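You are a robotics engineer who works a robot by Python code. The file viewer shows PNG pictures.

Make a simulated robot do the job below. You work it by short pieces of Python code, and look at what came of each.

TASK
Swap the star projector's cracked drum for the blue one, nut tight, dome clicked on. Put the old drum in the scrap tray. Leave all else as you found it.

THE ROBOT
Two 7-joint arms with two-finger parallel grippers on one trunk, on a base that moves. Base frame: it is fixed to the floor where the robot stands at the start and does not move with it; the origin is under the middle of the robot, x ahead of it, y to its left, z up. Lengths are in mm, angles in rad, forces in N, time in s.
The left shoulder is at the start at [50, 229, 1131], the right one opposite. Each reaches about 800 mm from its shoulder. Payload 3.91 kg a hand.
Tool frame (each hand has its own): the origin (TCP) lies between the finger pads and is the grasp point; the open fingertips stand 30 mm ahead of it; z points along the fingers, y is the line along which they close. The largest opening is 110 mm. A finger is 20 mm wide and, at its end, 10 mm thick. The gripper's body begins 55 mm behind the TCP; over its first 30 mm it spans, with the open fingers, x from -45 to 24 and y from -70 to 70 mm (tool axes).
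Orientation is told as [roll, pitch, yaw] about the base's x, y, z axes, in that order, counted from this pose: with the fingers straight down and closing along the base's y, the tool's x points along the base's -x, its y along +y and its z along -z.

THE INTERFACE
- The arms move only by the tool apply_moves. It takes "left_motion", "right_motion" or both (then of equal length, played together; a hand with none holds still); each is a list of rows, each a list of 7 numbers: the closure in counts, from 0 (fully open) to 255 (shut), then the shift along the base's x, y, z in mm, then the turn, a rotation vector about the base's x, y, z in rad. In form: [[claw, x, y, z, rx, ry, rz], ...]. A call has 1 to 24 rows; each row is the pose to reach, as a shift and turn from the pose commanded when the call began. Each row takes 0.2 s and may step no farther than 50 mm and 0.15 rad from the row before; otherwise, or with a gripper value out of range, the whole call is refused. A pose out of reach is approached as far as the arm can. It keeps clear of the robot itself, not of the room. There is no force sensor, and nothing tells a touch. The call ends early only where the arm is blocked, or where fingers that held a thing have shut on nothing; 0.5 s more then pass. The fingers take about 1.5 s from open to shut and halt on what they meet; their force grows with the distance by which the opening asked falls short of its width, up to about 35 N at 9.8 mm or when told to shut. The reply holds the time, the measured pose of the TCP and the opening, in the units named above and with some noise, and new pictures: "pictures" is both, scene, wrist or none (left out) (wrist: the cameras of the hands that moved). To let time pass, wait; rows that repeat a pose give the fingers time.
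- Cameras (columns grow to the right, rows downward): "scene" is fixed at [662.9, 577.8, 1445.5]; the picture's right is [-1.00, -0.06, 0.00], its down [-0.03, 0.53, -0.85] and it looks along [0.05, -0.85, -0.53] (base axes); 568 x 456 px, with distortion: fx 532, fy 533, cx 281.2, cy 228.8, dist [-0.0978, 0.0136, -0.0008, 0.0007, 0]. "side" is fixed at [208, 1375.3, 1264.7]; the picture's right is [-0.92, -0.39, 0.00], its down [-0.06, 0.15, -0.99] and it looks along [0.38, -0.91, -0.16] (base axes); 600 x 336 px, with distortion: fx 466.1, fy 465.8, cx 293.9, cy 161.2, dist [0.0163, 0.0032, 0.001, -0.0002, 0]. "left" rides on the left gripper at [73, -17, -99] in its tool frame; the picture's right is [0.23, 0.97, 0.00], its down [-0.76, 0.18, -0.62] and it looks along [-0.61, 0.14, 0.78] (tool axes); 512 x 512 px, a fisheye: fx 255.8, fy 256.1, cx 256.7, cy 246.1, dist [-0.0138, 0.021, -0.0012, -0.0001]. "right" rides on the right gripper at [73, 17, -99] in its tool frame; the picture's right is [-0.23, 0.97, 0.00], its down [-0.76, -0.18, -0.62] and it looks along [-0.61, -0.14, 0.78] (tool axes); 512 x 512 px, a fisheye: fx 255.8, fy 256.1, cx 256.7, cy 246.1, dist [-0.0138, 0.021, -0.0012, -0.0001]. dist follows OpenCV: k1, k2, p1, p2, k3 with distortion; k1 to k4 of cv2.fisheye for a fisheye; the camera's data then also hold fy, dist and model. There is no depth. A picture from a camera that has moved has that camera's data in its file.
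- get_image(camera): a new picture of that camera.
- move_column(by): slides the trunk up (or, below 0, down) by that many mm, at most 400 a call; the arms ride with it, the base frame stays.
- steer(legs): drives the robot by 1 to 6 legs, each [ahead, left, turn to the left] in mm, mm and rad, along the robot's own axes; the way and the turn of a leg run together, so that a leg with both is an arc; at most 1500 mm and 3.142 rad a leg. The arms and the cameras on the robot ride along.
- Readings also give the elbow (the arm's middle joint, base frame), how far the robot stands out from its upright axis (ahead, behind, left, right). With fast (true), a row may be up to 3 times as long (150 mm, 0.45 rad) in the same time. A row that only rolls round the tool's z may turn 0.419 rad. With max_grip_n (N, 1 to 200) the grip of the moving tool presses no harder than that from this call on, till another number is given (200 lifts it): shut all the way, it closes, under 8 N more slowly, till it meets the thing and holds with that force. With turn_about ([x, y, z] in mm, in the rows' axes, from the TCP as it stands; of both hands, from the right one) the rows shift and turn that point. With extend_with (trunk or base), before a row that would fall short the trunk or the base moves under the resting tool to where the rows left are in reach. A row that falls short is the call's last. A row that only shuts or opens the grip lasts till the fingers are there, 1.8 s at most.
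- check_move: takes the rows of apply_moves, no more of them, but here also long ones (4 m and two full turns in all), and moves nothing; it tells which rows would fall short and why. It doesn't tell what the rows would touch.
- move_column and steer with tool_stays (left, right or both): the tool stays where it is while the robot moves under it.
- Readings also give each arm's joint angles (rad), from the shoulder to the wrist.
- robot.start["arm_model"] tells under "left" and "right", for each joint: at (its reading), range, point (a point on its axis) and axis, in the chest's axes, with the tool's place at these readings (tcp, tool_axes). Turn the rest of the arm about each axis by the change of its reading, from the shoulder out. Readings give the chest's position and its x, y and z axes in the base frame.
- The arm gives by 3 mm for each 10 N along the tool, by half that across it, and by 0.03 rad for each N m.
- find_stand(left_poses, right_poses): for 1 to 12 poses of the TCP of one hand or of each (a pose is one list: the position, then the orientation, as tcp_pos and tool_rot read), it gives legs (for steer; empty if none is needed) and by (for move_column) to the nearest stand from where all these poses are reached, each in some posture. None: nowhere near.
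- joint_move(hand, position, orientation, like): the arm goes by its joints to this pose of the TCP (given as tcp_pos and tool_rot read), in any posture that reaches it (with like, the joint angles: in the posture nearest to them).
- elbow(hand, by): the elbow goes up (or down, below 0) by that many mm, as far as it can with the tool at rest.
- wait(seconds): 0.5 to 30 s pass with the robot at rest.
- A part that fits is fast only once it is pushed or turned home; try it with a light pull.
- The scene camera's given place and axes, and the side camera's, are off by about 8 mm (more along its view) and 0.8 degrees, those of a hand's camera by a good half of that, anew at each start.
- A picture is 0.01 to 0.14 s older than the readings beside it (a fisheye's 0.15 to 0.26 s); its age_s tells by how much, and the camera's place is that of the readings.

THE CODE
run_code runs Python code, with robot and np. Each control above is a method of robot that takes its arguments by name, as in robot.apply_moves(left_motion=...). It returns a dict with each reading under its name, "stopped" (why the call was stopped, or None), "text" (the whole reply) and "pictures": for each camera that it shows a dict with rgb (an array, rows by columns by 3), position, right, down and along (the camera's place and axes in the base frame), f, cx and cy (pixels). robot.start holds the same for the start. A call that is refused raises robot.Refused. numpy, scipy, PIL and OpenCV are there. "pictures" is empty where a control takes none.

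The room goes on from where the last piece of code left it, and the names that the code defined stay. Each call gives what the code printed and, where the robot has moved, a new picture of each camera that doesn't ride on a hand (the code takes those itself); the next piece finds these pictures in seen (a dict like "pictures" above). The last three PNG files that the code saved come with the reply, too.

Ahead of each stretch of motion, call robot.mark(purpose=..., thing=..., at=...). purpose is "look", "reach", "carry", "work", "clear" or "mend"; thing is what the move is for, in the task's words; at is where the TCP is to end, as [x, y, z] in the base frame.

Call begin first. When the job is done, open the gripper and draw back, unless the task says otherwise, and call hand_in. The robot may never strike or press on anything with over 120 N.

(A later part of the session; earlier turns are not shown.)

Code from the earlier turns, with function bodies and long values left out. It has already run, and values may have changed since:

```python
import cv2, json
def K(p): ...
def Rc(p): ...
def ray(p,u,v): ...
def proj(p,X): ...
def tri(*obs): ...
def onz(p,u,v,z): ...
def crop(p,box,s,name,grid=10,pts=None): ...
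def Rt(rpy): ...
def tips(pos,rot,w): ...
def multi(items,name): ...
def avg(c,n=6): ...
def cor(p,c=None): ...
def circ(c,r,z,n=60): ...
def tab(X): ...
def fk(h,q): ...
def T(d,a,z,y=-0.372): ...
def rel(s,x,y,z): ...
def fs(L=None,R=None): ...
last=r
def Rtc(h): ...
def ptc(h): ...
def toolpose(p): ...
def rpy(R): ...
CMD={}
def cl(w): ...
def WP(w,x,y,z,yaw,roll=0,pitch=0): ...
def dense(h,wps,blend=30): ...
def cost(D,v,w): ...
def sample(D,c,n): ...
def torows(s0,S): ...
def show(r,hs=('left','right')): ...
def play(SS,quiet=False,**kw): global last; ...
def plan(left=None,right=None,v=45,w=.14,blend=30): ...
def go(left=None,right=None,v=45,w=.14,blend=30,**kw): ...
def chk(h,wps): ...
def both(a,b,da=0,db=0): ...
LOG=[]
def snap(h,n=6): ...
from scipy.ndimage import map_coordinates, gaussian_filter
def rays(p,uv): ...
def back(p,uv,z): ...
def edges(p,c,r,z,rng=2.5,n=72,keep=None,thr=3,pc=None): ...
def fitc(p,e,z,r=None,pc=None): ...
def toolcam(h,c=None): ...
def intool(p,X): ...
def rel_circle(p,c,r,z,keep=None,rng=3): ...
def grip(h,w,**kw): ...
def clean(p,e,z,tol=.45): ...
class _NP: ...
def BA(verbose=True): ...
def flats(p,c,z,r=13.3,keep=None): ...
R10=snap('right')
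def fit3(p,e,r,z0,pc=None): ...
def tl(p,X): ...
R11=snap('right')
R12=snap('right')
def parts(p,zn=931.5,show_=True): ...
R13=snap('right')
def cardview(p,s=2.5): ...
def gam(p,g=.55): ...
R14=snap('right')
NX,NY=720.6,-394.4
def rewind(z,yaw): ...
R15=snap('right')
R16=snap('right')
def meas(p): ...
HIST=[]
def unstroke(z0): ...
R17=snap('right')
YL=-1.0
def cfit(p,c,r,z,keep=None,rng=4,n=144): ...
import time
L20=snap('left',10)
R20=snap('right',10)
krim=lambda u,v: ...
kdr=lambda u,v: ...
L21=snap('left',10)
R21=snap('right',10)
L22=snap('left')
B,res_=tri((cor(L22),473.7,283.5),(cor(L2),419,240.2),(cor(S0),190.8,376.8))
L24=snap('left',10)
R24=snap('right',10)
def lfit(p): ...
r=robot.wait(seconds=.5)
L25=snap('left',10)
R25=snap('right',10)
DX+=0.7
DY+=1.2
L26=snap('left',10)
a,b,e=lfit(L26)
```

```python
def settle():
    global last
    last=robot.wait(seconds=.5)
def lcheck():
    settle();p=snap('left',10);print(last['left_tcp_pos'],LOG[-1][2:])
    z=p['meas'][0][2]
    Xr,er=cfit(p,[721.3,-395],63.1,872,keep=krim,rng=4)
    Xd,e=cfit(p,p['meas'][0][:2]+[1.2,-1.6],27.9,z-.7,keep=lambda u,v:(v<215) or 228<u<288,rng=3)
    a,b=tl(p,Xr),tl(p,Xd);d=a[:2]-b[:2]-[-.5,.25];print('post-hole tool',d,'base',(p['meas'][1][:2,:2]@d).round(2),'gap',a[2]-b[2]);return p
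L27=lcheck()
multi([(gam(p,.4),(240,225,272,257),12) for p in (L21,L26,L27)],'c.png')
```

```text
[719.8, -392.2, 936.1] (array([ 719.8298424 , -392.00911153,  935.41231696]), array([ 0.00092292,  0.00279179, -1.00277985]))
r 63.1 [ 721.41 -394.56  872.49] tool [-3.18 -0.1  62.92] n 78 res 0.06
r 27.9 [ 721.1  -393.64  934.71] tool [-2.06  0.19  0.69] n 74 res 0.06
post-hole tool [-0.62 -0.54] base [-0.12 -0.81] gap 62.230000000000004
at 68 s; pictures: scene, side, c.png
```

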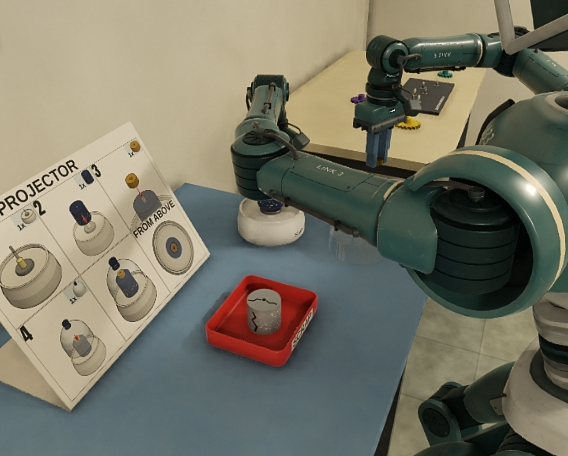

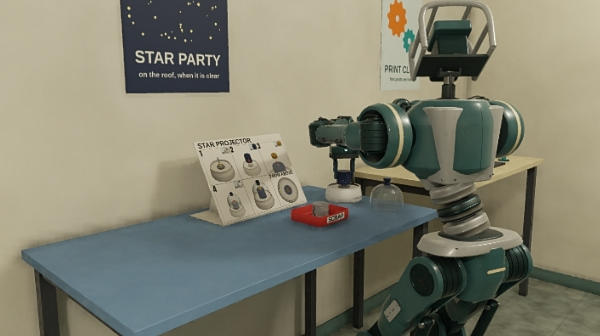

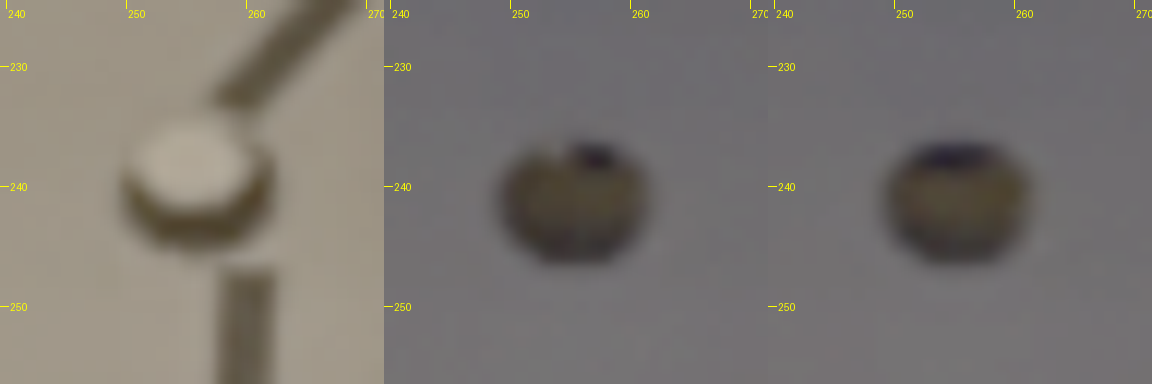

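```python
DY-=0.5
go(left=[WP(0,DX,DY,936.5,YL),WP(0,DX,DY,930,YL)],v=2.5,blend=.5)
L28=lcheck();R28=snap('right')
multi([(gam(p,.5),(240,225,272,262),12) for p in (L21,L27,L28)],'c.png')
multi([(p,(335,165,475,315),4.5) for p in (R25,R28)],'b.png')
```

```text
t 69.0 stopped None chest [287.4, -20.4, 1134.7]
left cmd [ 720.4 -393.2  930.     0.     0.    -1. ] | pos [719.4, -392.3, 931.2] [0.001, 0.003, -1.003] w 54.6 q [1.497, 0.066, -1.471, 0.932, 1.456, -1.606, 0.597] elb [705.9, -94.3, 1115.2]
["left joints allow a turn about the tool's z of: [3.491, -2.443]"]
[719.4, -392.3, 931.2] (array([ 719.65344635, -393.20715716,  931.16387683]), array([-0.00052974,  0.00449497, -1.00209121]))
r 63.1 [ 721.18 -395.73  873.31] tool [-3.21 -0.05 57.84] n 76 res 0.07
r 27.9 [ 720.96 -394.91  930.35] tool [-2.14  0.19  0.81] n 74 res 0.07
post-hole tool [-0.57 -0.49] base [-0.11 -0.74] gap 57.03
at 70 s; pictures: scene, side, c.png, b.png
```

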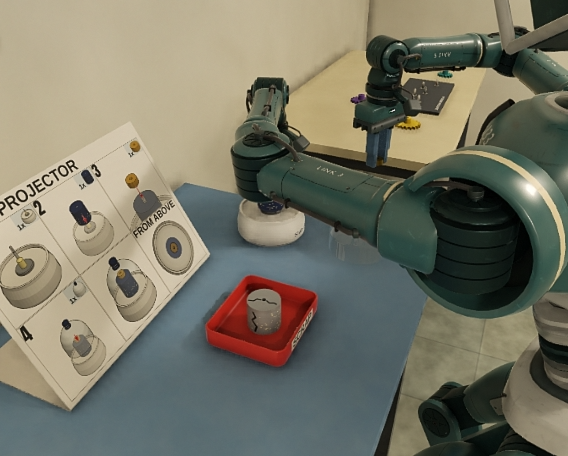

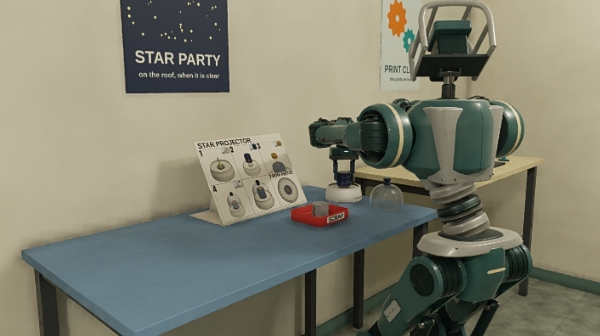

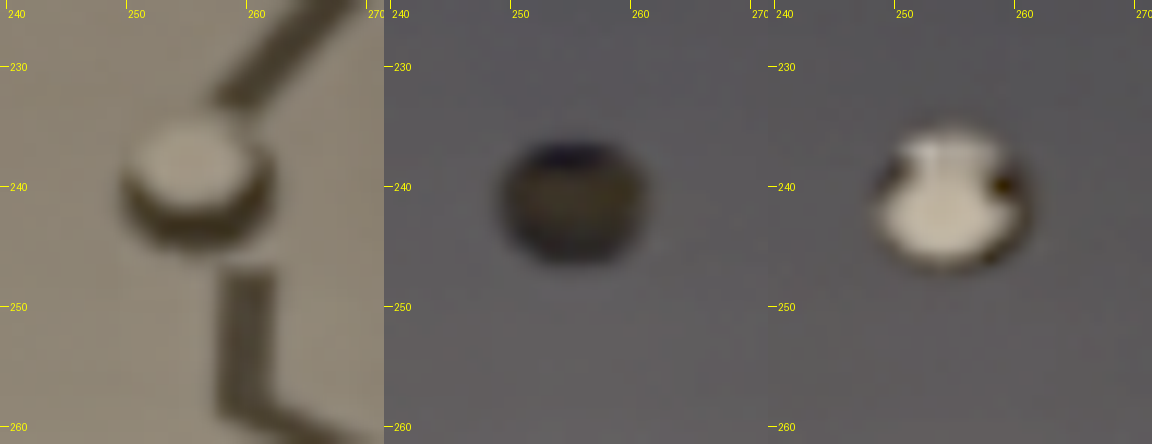

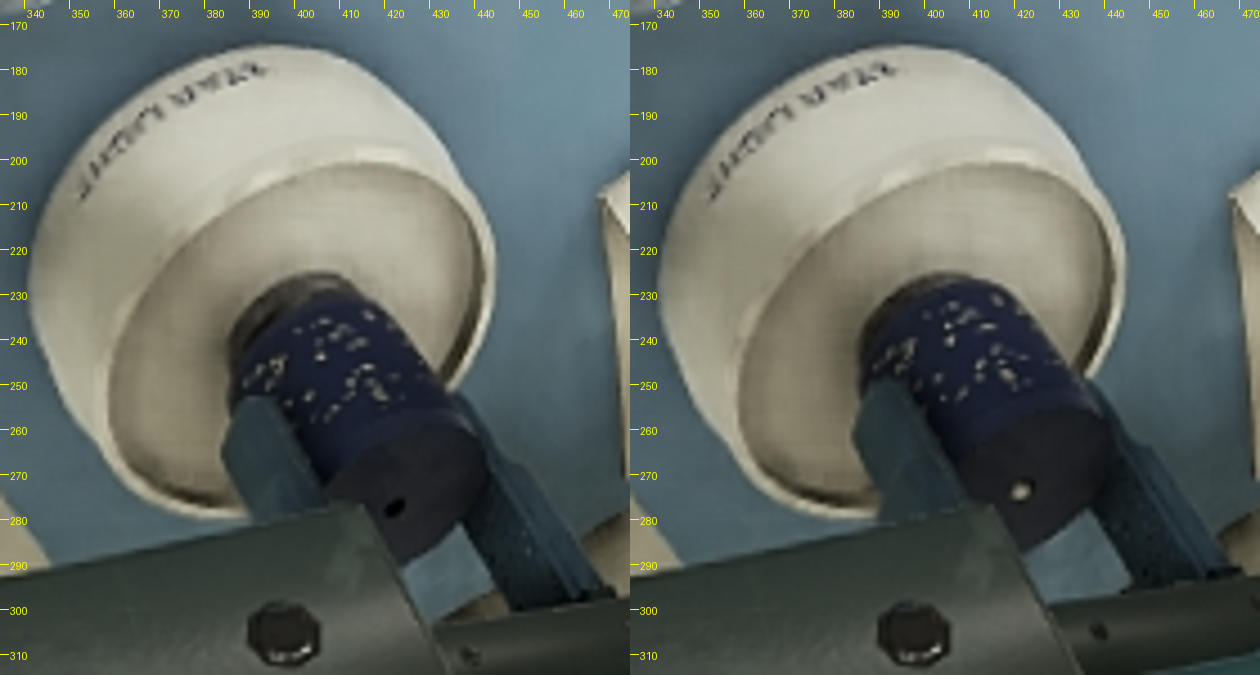

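```python
DY-=0.7
robot.mark(purpose='work',thing='blue drum',at=[720,-394,918])
go(left=[WP(0,DX,DY,916.5,YL)],v=4)
L29=lcheck();R29=snap('right')
multi([(gam(p,.7),(140,70,380,310),2.9) for p in (L20,L29)],'a.png')
multi([(gam(p,.5),(240,225,272,265),12) for p in (L20,L29)],'c.png')
multi([(p,(335,165,475,315),4.5) for p in (R20,R29)],'b.png')
```

```text
t 70.7 stopped None chest [286.9, -19.5, 1130.3]
left cmd [ 720.4 -393.9  916.5    0.     0.    -1. ] | pos [719.7, -392.3, 920.2] [0.001, 0.003, -1.003] w 54.6 q [1.506, 0.065, -1.52, 0.923, 1.494, -1.571, 0.593] elb [710.2, -92.1, 1110.5]
["left joints allow a turn about the tool's z of: [3.491, -2.443]"]
[719.7, -392.3, 920.2] (array([ 718.2056089 , -393.11395153,  919.74175471]), array([-0.00184336,  0.00449421, -1.00090424]))
r 63.1 [ 719.53 -395.28  872.6 ] tool [-2.75  0.03 47.13] n 71 res 0.06
r 27.9 [ 719.62 -394.8   918.83] tool [-2.19  0.28  0.9 ] n 73 res 0.08
post-hole tool [-0.06 -0.5 ] base [-0.39 -0.32] gap 46.230000000000004
at 71 s; pictures: scene, side, a.png, c.png, b.png
```

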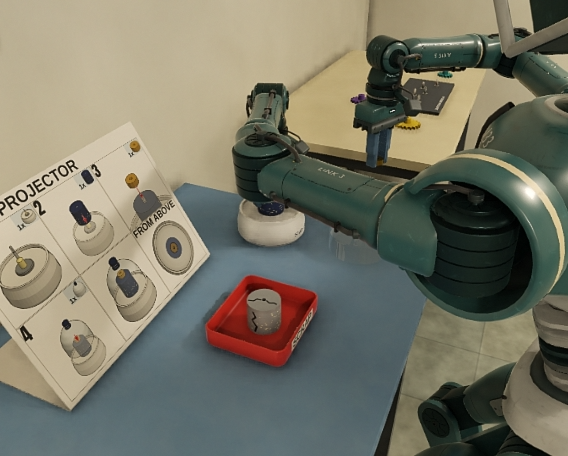

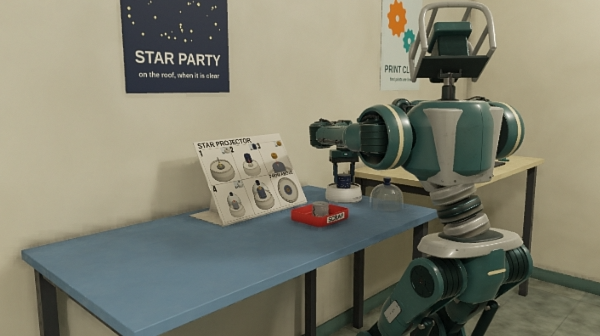

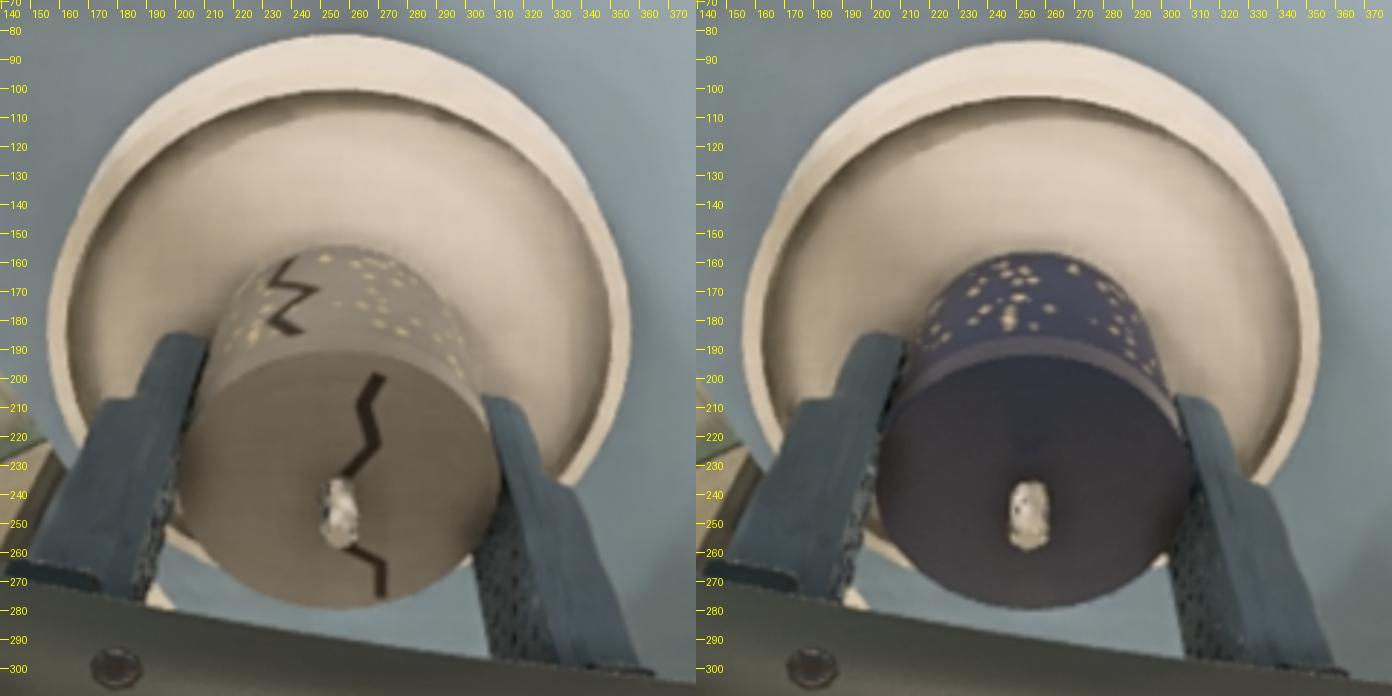

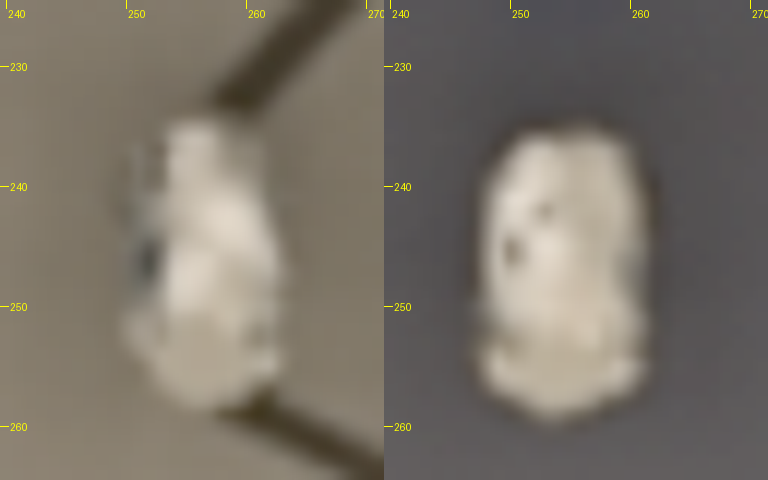

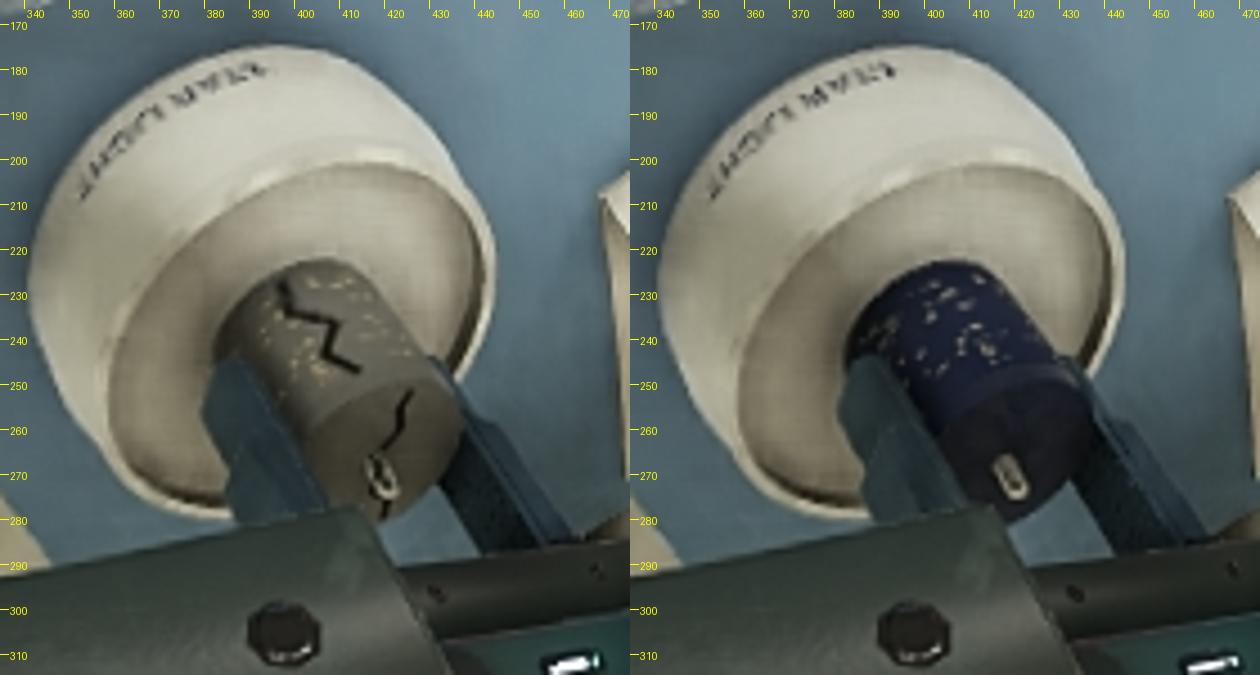

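```python
robot.mark(purpose='clear',thing='blue drum',at=[662,-165,1030])
play({'left':np.array([WP(0,DX,DY,919,YL),WP(78,DX,DY,919,YL)])},quiet=True)
robot.mark(purpose='carry',thing='nut',at=[721,-394,967])
b=plan(right=[WP(0,NX,NY,1000,-.17),WP(0,NX,NY,972,-.15)],v=36,blend=20)
b['right']=np.r_[b['right'],[WP(0,NX,NY,968,-.15),WP(0,NX,NY,967,-.15)]]
play(both(plan(left=[WP(78,DX,DY,985,YL),WP(78,662,-165,1030,-.3)],blend=20),b,db=4))
settle()
R30=snap('right',10);L30=snap('left',10);print(LOG[-2][2:])
def hole(p):
    g=p['rgb'][214:237,238:263,0].astype(float);bg=np.median(np.r_[g[0],g[-1],g[:,0],g[:,-1]])
    gg=cv2.resize(g-p['rgb'][214:237,238:263,2],None,fx=8,fy=8,interpolation=cv2.INTER_CUBIC);bg=np.median(np.r_[gg[0],gg[-1]]);m=gg<bg*.62
    v,u=np.nonzero(m);return np.array([238+(u.mean()+.5)/8-.5,214+(v.mean()+.5)/8-.5]).round(2)
def rim(p):
    ei=edges(p,[721.3,-395],63.1,872.5,rng=3,n=144,keep=lambda u,v:v<205);X=fit3(p,ei,63.1,872);ei=edges(p,X[:2],63.1,X[2],rng=1.5,n=200,keep=lambda u,v:v<205);X=fit3(p,ei,63.1,872);return tl(p,X)
def nutz(p):
    t,R=p['meas'];kp=lambda u,v:(v<216 and 233<u<264) or (v>236 and 237<u<263)
    c=back(cor(p),[hole(p)],t[2]-21.5)[0];en=edges(p,c[:2],12.85,c[2],rng=2,keep=kp,n=120);return tl(p,fit3(p,en,12.85,c[2]))
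for n,p in [('R11',R11),('R12',R12),('R13',R13),('R14',R14),('R16',R16),('3a',HIST[0][0]),('3b',HIST[0][1]),('4a',HIST[1][0]),('4b',HIST[1][1]),('R17',R17),('R30',R30)]:
    print(n,hole(p),nutz(p),rim(p),rpy(p['meas'][1]).round(4))
multi([(p,(160,80,345,270),3.7) for p in (R17,R30)],'c.png')
crop(L30,(30,140,170,290),6,'b.png')
```

```text
t 75.1 stopped None chest [287.9, -21.6, 1129.2]
left cmd [ 662.  -165.  1030.     0.     0.    -0.3] | pos [660.9, -167.1, 1031.8] [0.003, -0.001, -0.3] w 77.5 q [1.642, 0.737, -1.335, 2.061, 1.754, -1.796, 1.789] elb [786.2, 95.9, 1148.4]
right cmd [ 720.6  -394.4   967.      0.      0.     -0.15] | pos [719.3, -395.4, 967.5] [0.0, -0.001, -0.149] w 23.2 q [1.641, -0.031, -1.604, 0.817, -1.494, 1.59, -2.883] elb [421.4, -408.7, 1150.7]
["left joints allow a turn about the tool's z of: [4.712, -1.222]", "right joints allow a turn about the tool's z of: [5.934, 0.0]"]
(array([ 719.61841206, -396.22367798,  967.52891617]), array([ 0.00075936, -0.00057233, -0.14959055]))
R11 [249.89 225.14] [-0.81 -0.37 20.74] [-0.12 -0.33 79.36] [0.0006 0.0011 0.4624]
R12 [249.94 225.75] [-1.27 -0.15 20.45] [-0.22 -0.35 79.58] [ 0.0024 -0.0055  2.0331]
R13 [249.89 225.69] [-0.68 -0.36 19.83] [-0.6  -0.22 80.28] [-0.003   0.0026 -0.1514]
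R14 [249.86 225.59] [-0.69 -0.33 19.84] [-0.61 -0.21 80.33] [-0.003   0.0025 -0.1507]
R16 [250.08 224.78] [-1.26 -0.27 21.9 ] [-0.87 -0.1  83.17] [-0.0025  0.0021 -0.1503]
3a [249.98 224.96] [-1.26 -0.46 21.71] [-0.54 -0.29 82.53] [-0.0014  0.0023  0.3705]
3b [250.02 225.16] [-0.85 -0.29 20.92] [-0.66 -0.18 83.5 ] [-0.      0.0026 -0.149 ]
4a [250.18 225.16] [-1.16 -0.33 21.23] [-0.84 -0.08 83.43] [-0.0042  0.003   0.3744]
4b [250.17 225.09] [-0.32 -0.03 19.71] [-1.25 -0.55 86.74] [-0.0006 -0.001  -0.1487]
R17 [250.15 225.11] [-1.79 -0.4  22.2 ] [-0.67 -0.32 99.94] [ 0.0011  0.0002 -0.1505]
R30 [250.21 225.16] [-1.45 -0.4  21.71] [-1.47  0.85 96.19] [ 0.0008 -0.0006 -0.1496]
at 76 s; pictures: scene, side, c.png, b.png
```

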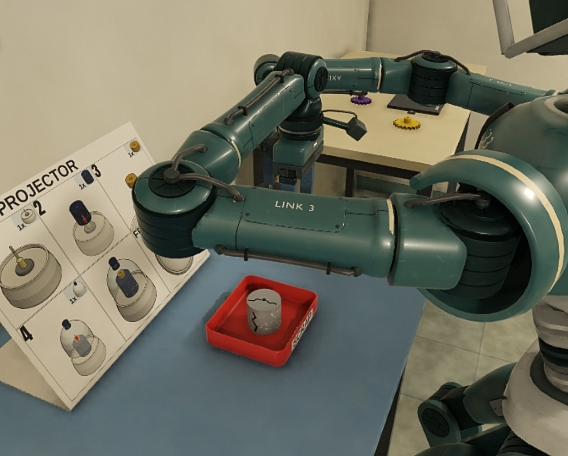

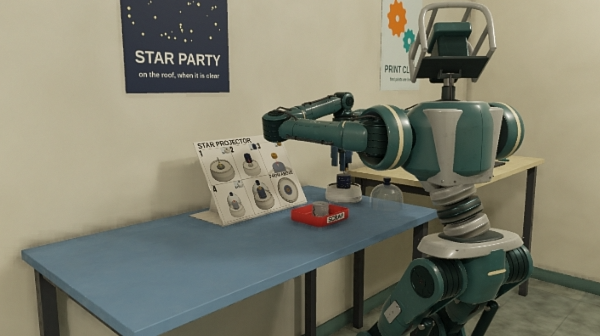

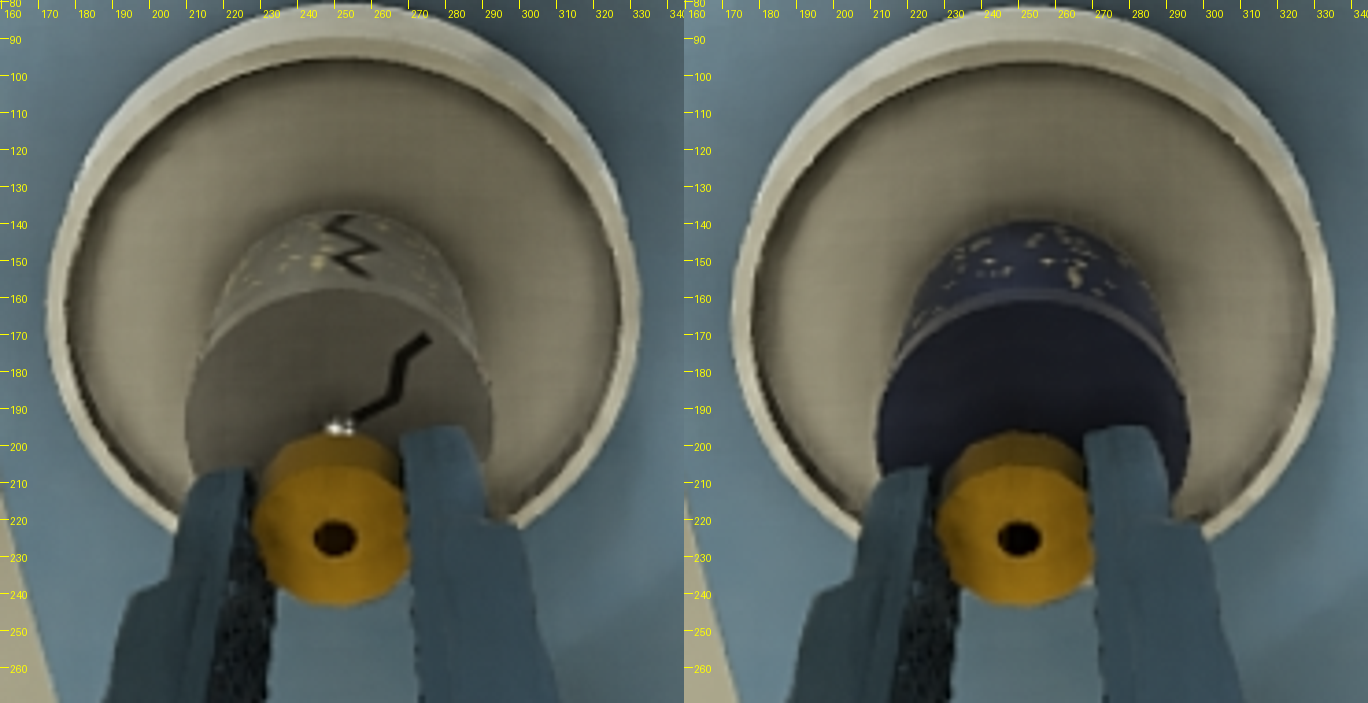

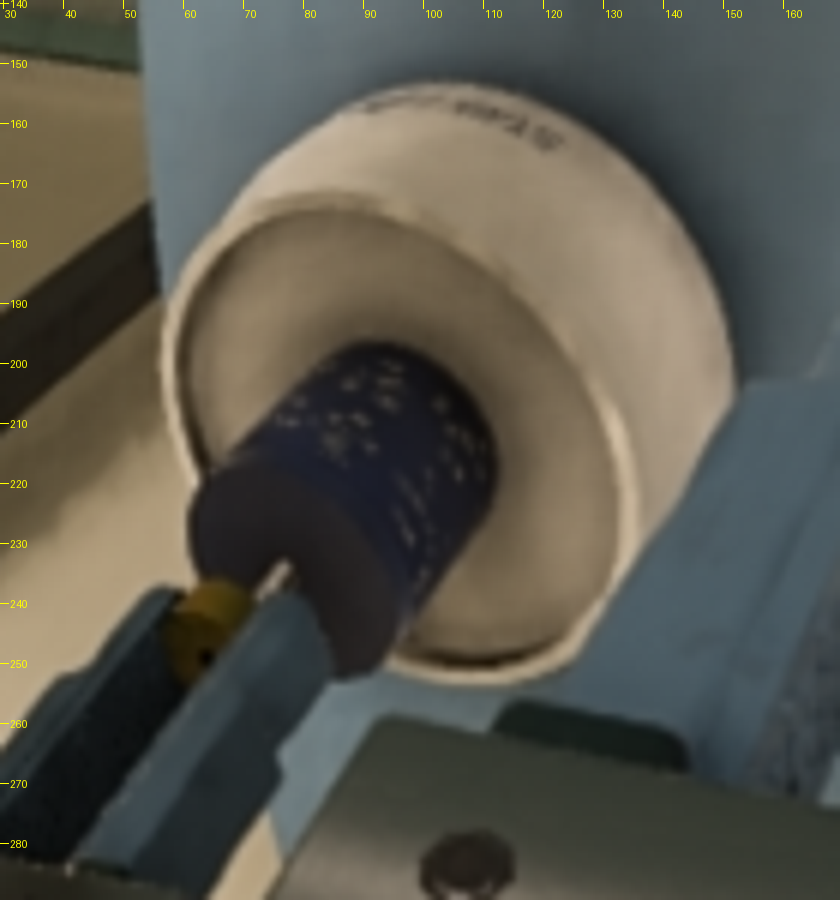

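```python
NX,NY=721.0,-393.8
def rcheck():
    settle();p=snap('right',8);a=rim(p);d=a[:2]-[-.85,-.3]
    print(last['right_tcp_pos'],last['right_tool_rot'],LOG[-1][2].round(1),'hole',hole(p),'rim',a,'err base',(p['meas'][1][:2,:2]@d).round(2));return p
robot.mark(purpose='carry',thing='nut',at=[721,-394,956])
go(right=[WP(0,NX,NY,964.5,-.15)],v=1.5)
R31=rcheck()
```

```text
t 76.5 stopped None chest [287.9, -21.7, 1129.2]
right cmd [ 721.   -393.8   964.5     0.      0.     -0.15] | pos [721.0, -396.3, 965.6] [0.0, -0.001, -0.149] w 23.2 q [1.635, -0.038, -1.607, 0.812, -1.497, 1.587, -2.883] elb [422.3, -407.9, 1151.1]
["right joints allow a turn about the tool's z of: [5.934, 0.0]"]
[721.0, -396.0, 966.0] [0.0, -0.001, -0.149] [ 720.6 -394.1  964.6] hole [250.21 225.16] rim [-0.58 -0.61 92.75] err base [-0.31 -0.27]
at 77 s; pictures: scene, side
```

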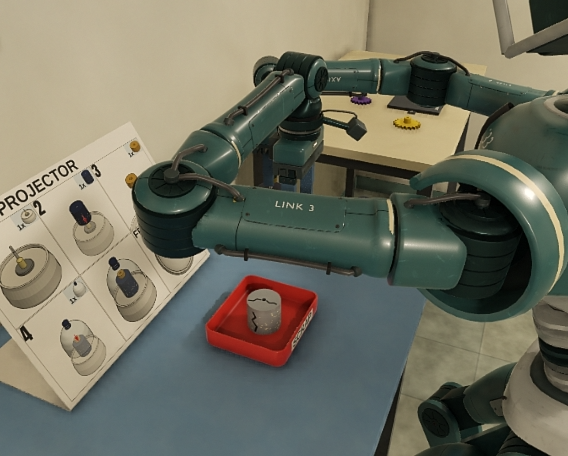

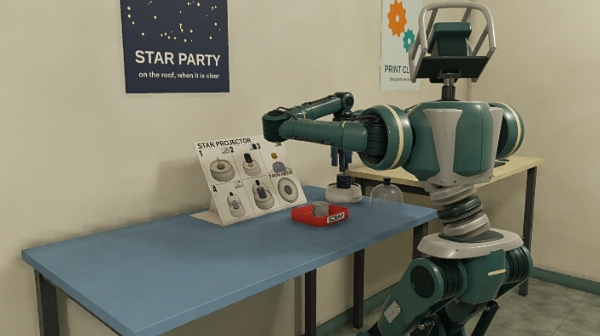

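```python
NX,NY=720.9,-394.0
go(right=[WP(0,NX,NY,955,-.15)],v=3)
R32=rcheck();L32=snap('left')
multi([(gam(p),(238,211,262,235),15) for p in [HIST[0][1],HIST[1][1],R32]],'a.png')
multi([(R32,(160,80,345,270),3.7),(L32,(30,140,170,290),4.7)],'c.png')
```

```text
t 78.1 stopped None chest [287.9, -21.9, 1129.2]
right cmd [ 720.9  -394.    955.      0.      0.     -0.15] | pos [719.7, -394.6, 956.3] [-0.003, -0.003, -0.148] w 23.2 q [1.623, -0.035, -1.614, 0.822, -1.506, 1.571, -2.875] elb [419.5, -410.1, 1145.5]
["right joints allow a turn about the tool's z of: [5.934, 0.0]"]
[719.7, -394.6, 956.3] [-0.003, -0.002, -0.148] [ 720.3 -395.8  956.7] hole [250.15 225.18] rim [-0.67 -0.14 83.85] err base [-0.15  0.18]
at 79 s; pictures: scene, side, a.png, c.png
```

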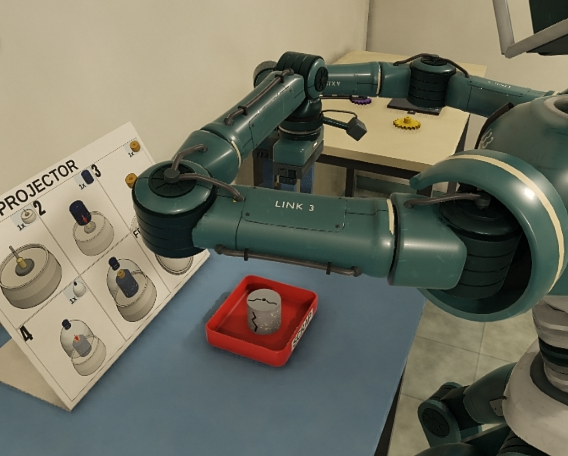

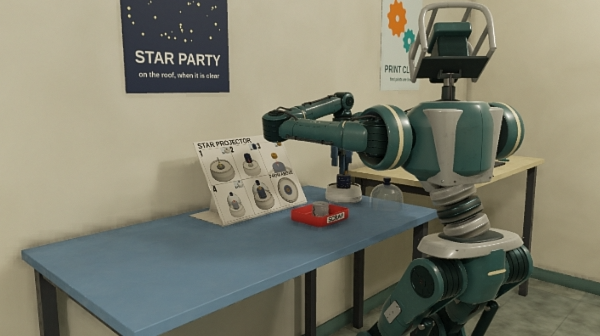

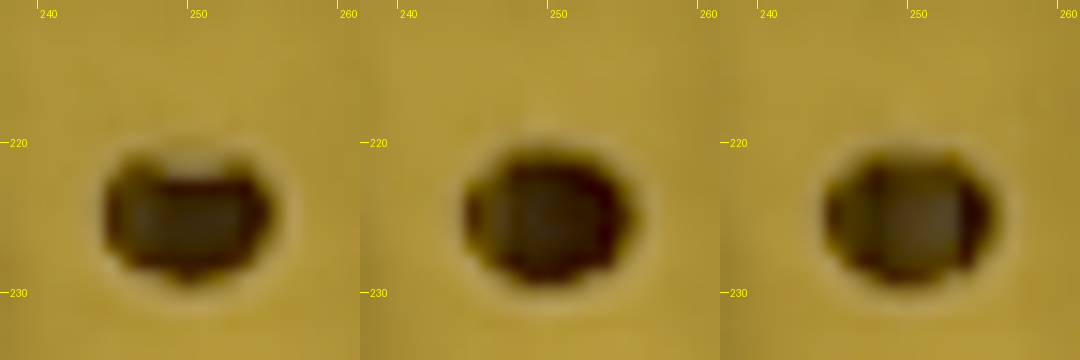

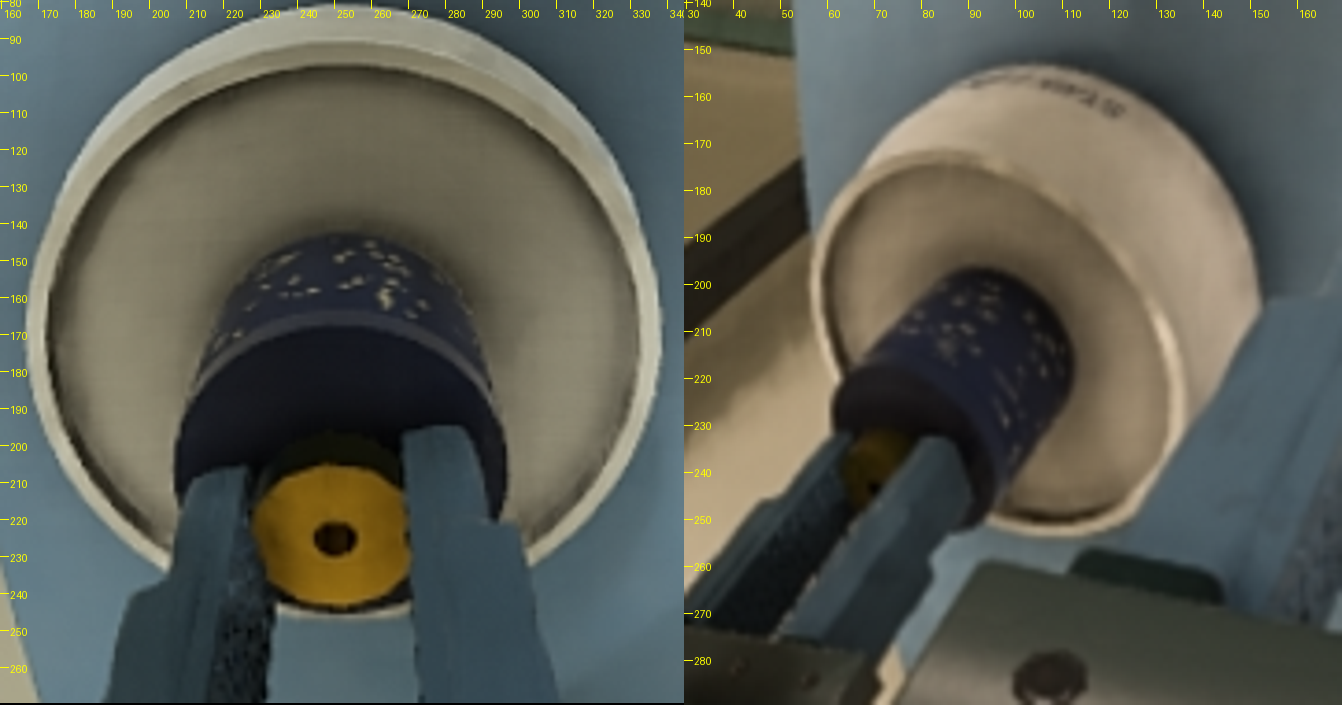

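```python
def turn(z0,z1,y1,step=.39):
    c=CMD['right'];n=int(np.ceil(abs(y1-c[6])/step))+1;wt=np.ones(n);wt[0]=wt[-1]=.5;s=np.cumsum(wt)/wt.sum()
    play({'right':np.array([WP(0,NX,NY,z0+(z1-z0)*k,c[6]+(y1-c[6])*k) for k in s])},fast=True)
robot.mark(purpose='work',thing='nut',at=[721,-394,955])
turn(954,953,-5.91)
R33=snap('right',8);L33=snap('left');print(hole(R33),rim(R33))
multi([(gam(p),(238,211,262,235),15) for p in [R11,R16,R32,R33]],'a.png')
multi([(R33,(160,80,345,270),3.7),(L33,(30,140,170,290),4.7)],'c.png')
```

```text
t 82.3 stopped None chest [286.9, -20.4, 1131.5]
right cmd [ 720.9  -394.    953.      0.      0.     -5.91] | pos [720.4, -393.8, 955.6] [0.0, -0.002, 0.372] w 23.2 q [1.693, -0.049, -1.792, 0.81, -1.325, 1.491, 2.868] elb [418.6, -405.5, 1162.4]
["right joints allow a turn about the tool's z of: [0.175, -5.76]"]
[250.2  225.35] [-0.78 -0.3  82.79]
at 82 s; pictures: scene, side, a.png, c.png
```

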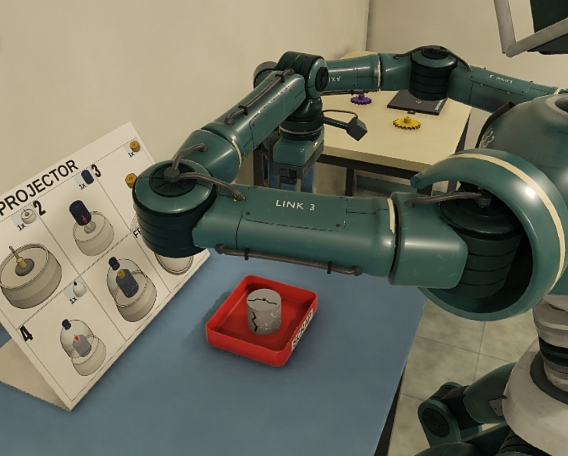

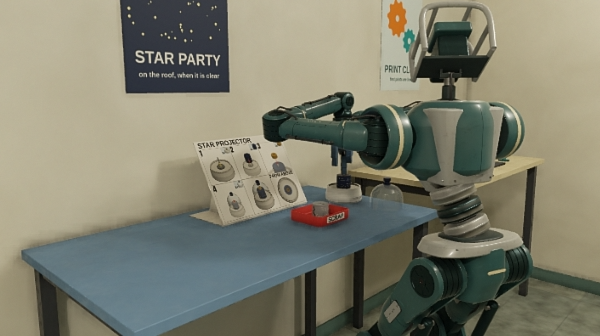

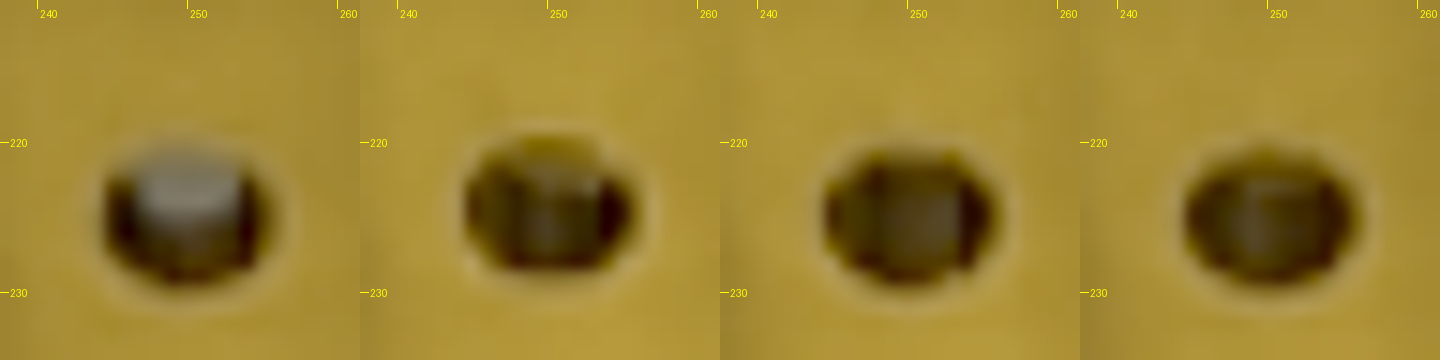

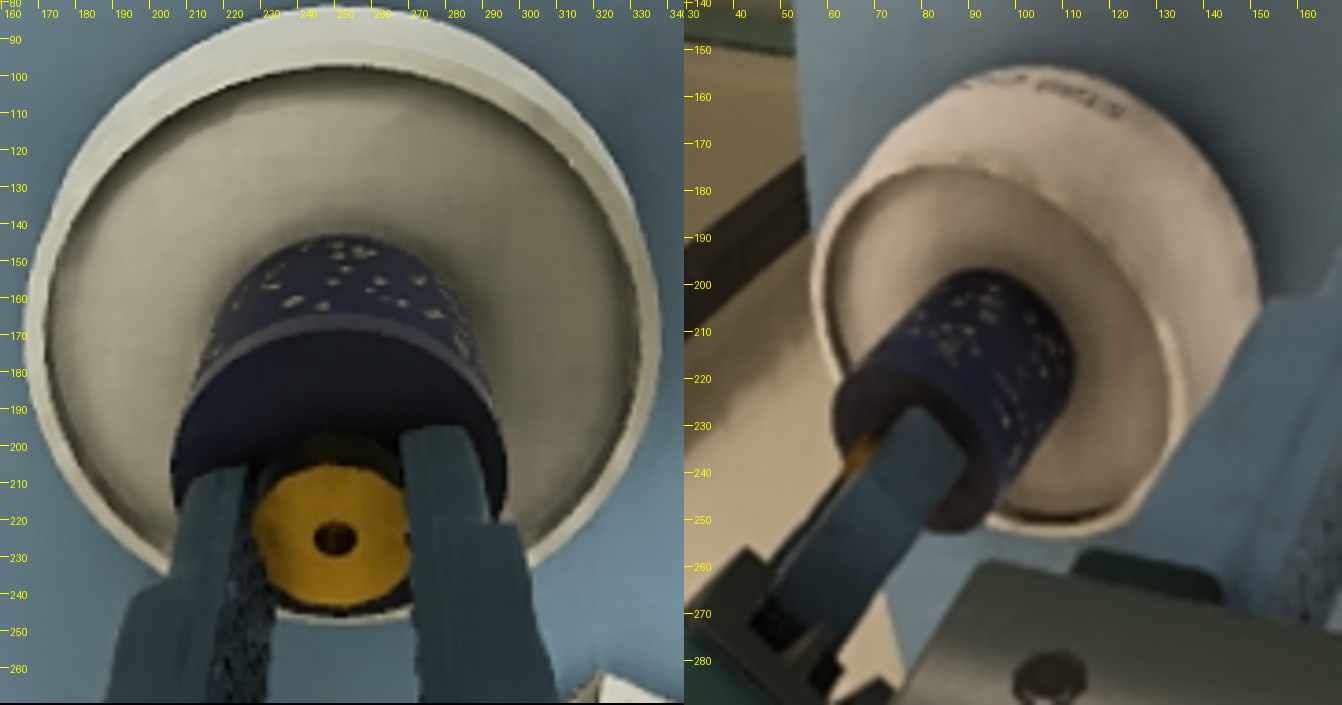

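```python
def rewind(z,y1):
    c=CMD['right'];n=int(np.ceil(abs(y1-c[6])/.39))
    S=[WP(0,NX,NY,z,c[6]),WP(34,NX,NY,z,c[6])]+[WP(34,NX,NY,z,y) for y in np.linspace(c[6],y1,n+1)[1:]]+[WP(0,NX,NY,z,y1)]
    play({'right':np.array(S)},fast=True)
def gapm(p):
    a=rim(p);t=toolcam('right');d=rays(t,[hole(p)])[0];R=p['meas'][1];up=R.T@[0,0,1.]
    x=a[0]+up[0]*60;k=(x-t['position'][0])/d[0];return round(a[2]-(t['position'][2]+k*d[2]),2),a
def label(p,r=71.5,zs=np.arange(822,846,1.)):
    pc=cor(p);X=fit3(p,edges(p,[721.3,-395],63.1,872,rng=2.5,n=144,keep=lambda u,v:v<213 or u>100),63.1,872)
    a=np.arange(1.3,3.6,.005);A,Z=np.meshgrid(a,zs+X[2]-872);uv=proj(pc,np.c_[X[0]+r*np.cos(A.ravel()),X[1]+r*np.sin(A.ravel()),Z.ravel()])
    g=map_coordinates(p['rgb'].astype(float).mean(2),[uv[:,1],uv[:,0]],order=3).reshape(A.shape);return g
def shift(g0,g1):
    hp=lambda g:(g-gaussian_filter(g,(0,25)))[:,70:-70]
    sc=[(hp(g0)*hp(np.roll(g1,-k,1))).sum() for k in range(-65,66)];return round((np.argmax(sc)-65)*.005,3)
def rots(p,ref=None):
    ref=ref or L30;z1=np.arange(830,846,1.);z2=np.arange(872,908,1.)
    return 'base',shift(label(ref,71.5,z1),label(p,71.5,z1)),'drum',shift(label(ref,27.7,z2),label(p,27.7,z2))
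print([(n,gapm(p)[0]) for n,p in [('R10',R10),('R11',R11),('R12',R12),('R13',R13),('R15',R15),('R16',R16),('3a',HIST[0][0]),('3b',HIST[0][1]),('4a',HIST[1][0]),('R32',R32),('R33',R33)]])
print(rots(L33))
robot.mark(purpose='work',thing='nut',at=[721,-394,953])
TH=[]
for z in(954.5,953.6):
    rewind(z,-.15);a=snap('right');turn(z-1,z-2.2,-5.91);b=snap('right');l=snap('left');TH.append((a,b,l));rt=rots(l);print(gapm(a),gapm(b),rt)
    if abs(rt[1])>.04:break
multi([(gam(p),(238,211,262,235),15) for p in [R11,R33]+[t[1] for t in TH]],'a.png')
multi([(b,(160,80,345,270),3.7),(l,(30,140,170,290),4.7)],'c.png')
```

```text
[('R10', np.float64(59.43)), ('R11', np.float64(59.64)), ('R12', np.float64(59.72)), ('R13', np.float64(60.51)), ('R15', np.float64(60.86)), ('R16', np.float64(62.07)), ('3a', np.float64(62.12)), ('3b', np.float64(63.14)), ('4a', np.float64(62.86)), ('R32', np.float64(63.11)), ('R33', np.float64(62.25))]
('base', np.float64(0.005), 'drum', np.float64(0.005))
t 86.4 stopped None chest [286.7, -21.1, 1129.4]
right cmd [ 720.9  -394.    954.5     0.      0.     -0.15] | pos [720.8, -394.2, 955.2] [0.002, -0.002, -0.15] w 24.2 q [1.618, -0.037, -1.618, 0.813, -1.503, 1.566, -2.88] elb [419.2, -407.9, 1143.9]
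["right joints allow a turn about the tool's z of: [5.934, 0.0]"]
t 90.0 stopped None chest [285.6, -20.1, 1130.8]
right cmd [ 720.9  -394.    952.3     0.      0.     -5.91] | pos [719.1, -395.2, 954.7] [-0.001, 0.005, 0.37] w 22.9 q [1.684, -0.049, -1.782, 0.81, -1.34, 1.501, 2.871] elb [424.4, -403.2, 1162.7]
["right joints allow a turn about the tool's z of: [0.175, -5.76]"]
(np.float64(61.9), array([-0.42, -0.36, 82.22])) (np.float64(61.46), array([-2.36, -0.19, 81.2 ])) ('base', np.float64(0.005), 'drum', np.float64(0.005))
t 94.0 stopped None chest [287.3, -19.2, 1131.5]
right cmd [ 720.9  -394.    953.6     0.      0.     -0.15] | pos [721.1, -394.8, 953.4] [-0.002, 0.002, -0.148] w 24.6 q [1.614, -0.044, -1.616, 0.806, -1.508, 1.569, -2.883] elb [420.3, -409.9, 1142.5]
["right joints allow a turn about the tool's z of: [5.934, 0.0]"]
t 97.6 stopped None chest [287.3, -20.3, 1131.6]
right cmd [ 720.9  -394.    951.4     0.      0.     -5.91] | pos [719.3, -395.2, 951.2] [-0.002, 0.0, 0.368] w 23.1 q [1.67, -0.044, -1.754, 0.813, -1.37, 1.506, 2.876] elb [419.4, -404.2, 1156.7]
["right joints allow a turn about the tool's z of: [0.175, -5.76]"]
(np.float64(61.1), array([-0.21, -0.18, 81.06])) (np.float64(60.15), array([-1.89, -0.31, 79.81])) ('base', np.float64(0.005), 'drum', np.float64(0.01))
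at 98 s; pictures: scene, side, a.png, c.png
```

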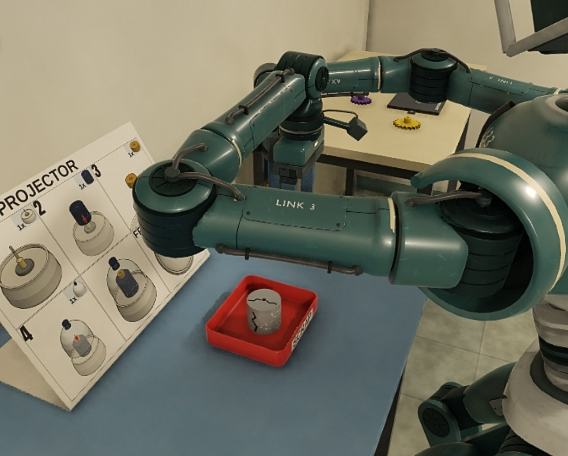

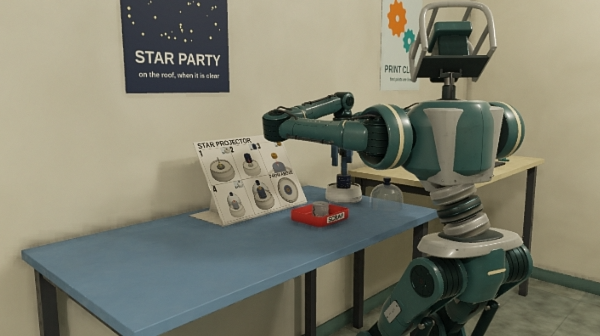

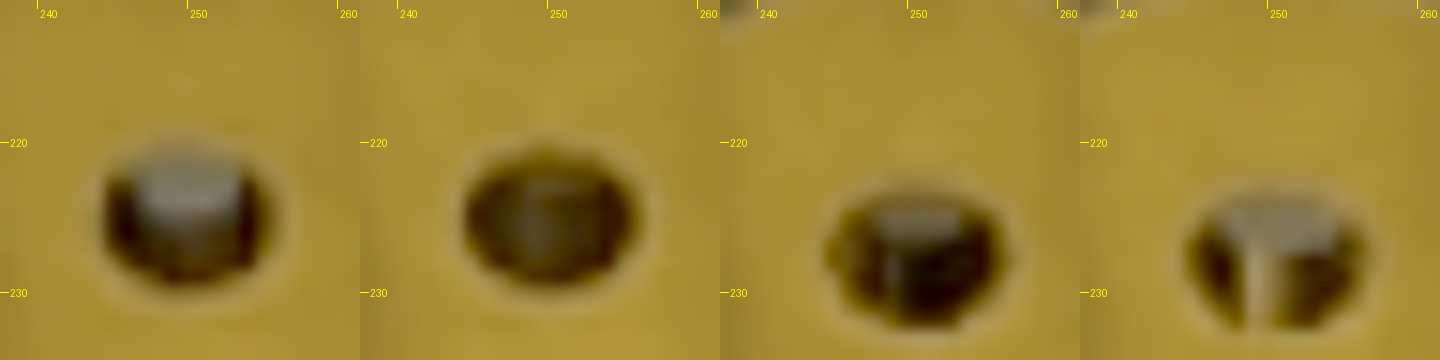

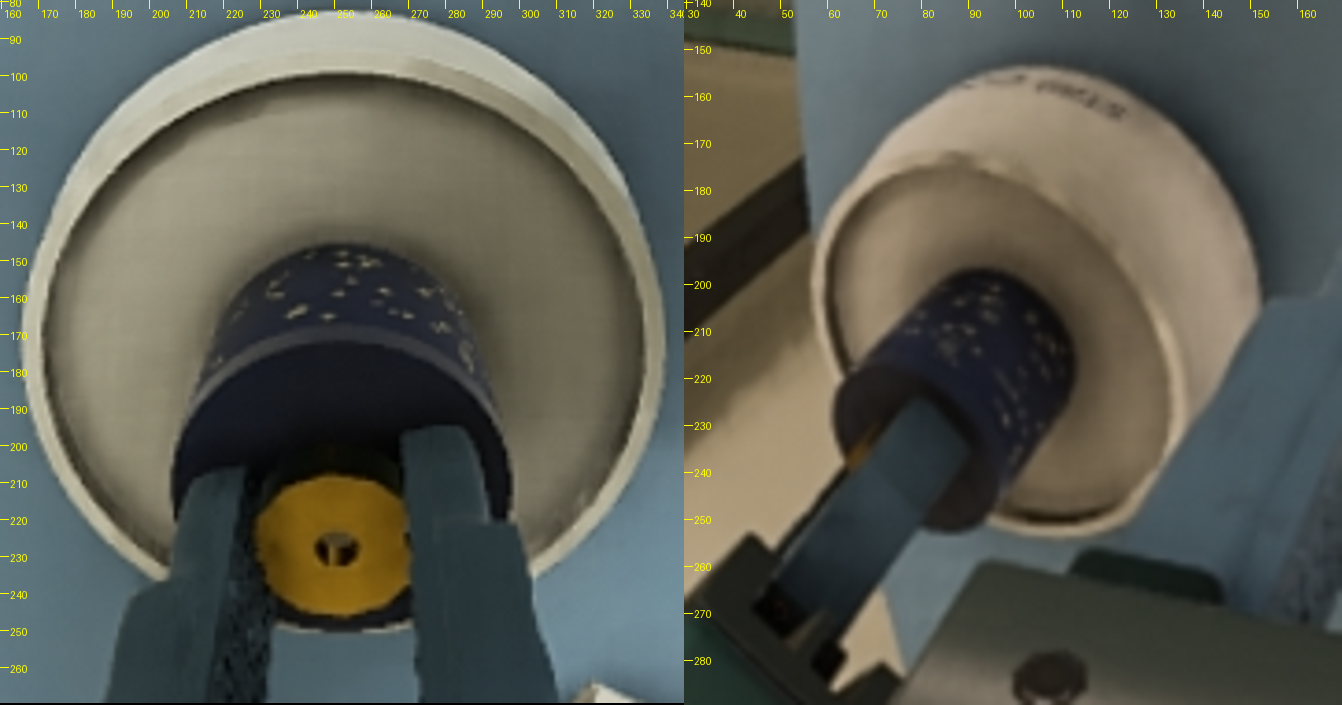

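```python
def phase(p):
    t,R=p['meas'];kp=lambda u,v:233<u<265
    g,a=gapm(p);c=back(cor(p),[hole(p)],t[2]-(a[2]-g))[0];e=edges(p,c[:2],12.85,c[2],rng=2,keep=kp,n=240)
    X=back(cor(p),e,c[2])[:,:2]-c[:2];an=np.arctan2(X[:,1],X[:,0])-rpy(R)[2];d=np.linalg.norm(X,axis=1)
    A=np.c_[np.ones(len(an)),np.cos(an),np.sin(an),np.cos(2*an),np.sin(2*an),np.cos(12*an),np.sin(12*an)];k=np.linalg.lstsq(A,d,rcond=None)[0]
    return round(float(np.arctan2(-k[6],-k[5])/12),3),round(float(np.hypot(k[5],k[6])),2)
print([phase(p) for t in TH for p in t[:2]])
robot.mark(purpose='work',thing='nut',at=[721,-394,952])
rewind(952.8,-.15);a=snap('right');print(gapm(a),phase(a))
TT=[]
def tstep(d,z=950):
    y=CMD['right'][6]-d;n=2 if d<.7 else 3
    play({'right':np.array([WP(0,NX,NY,z,y+d*(1-k/n)) for k in range(1,n+1)])},fast=True,quiet=True)
    b=snap('right');l=snap('left');TT.append((b,l));rt=rots(l);lag=(rpy(b['meas'][1])[2]-y+np.pi)%(2*np.pi)-np.pi;lag2=(last['right_tool_rot'][2]-y+np.pi)%(2*np.pi)-np.pi;ph=phase(b)
    print(round(y,2),'lag',round(lag,4),round(lag2,4),'w',last['right_width'],gapm(b),ph,rt)
    return abs(rt[1]-.005)>.015 or abs(rt[3]-.008)>.03 or (lag+lag2)/2>.008 or abs(ph[0])>.09
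stop=tstep(.6)
while not stop and CMD['right'][6]>-5.3: stop=tstep(.3)
b,l=TT[-1]
multi([(gam(p),(238,211,262,235),15) for p in [R11,TH[-1][1],b]],'a.png')
multi([(b,(160,80,345,270),3.7),(l,(30,140,170,290),4.7)],'c.png')
```

```text
[(0.19, 0.18), (-0.154, 0.16), (-0.124, 0.18), (0.113, 0.11)]
t 101.8 stopped None chest [286.5, -20.9, 1131.5]
right cmd [ 720.9  -394.    952.8     0.      0.     -0.15] | pos [719.2, -394.2, 953.5] [0.0, -0.001, -0.145] w 24.4 q [1.611, -0.035, -1.609, 0.819, -1.515, 1.566, -2.882] elb [420.2, -410.2, 1143.1]
["right joints allow a turn about the tool's z of: [5.934, 0.0]"]
(np.float64(59.92), array([-0.75, -0.24, 80.28])) (0.122, 0.2)
-0.75 lag -0.0042 -0.003 w 24.4 (np.float64(59.98), array([-0.71, -0.2 , 80.31])) (0.129, 0.21) ('base', np.float64(0.005), 'drum', np.float64(0.01))
at 103 s; pictures: scene, side, a.png, c.png
```

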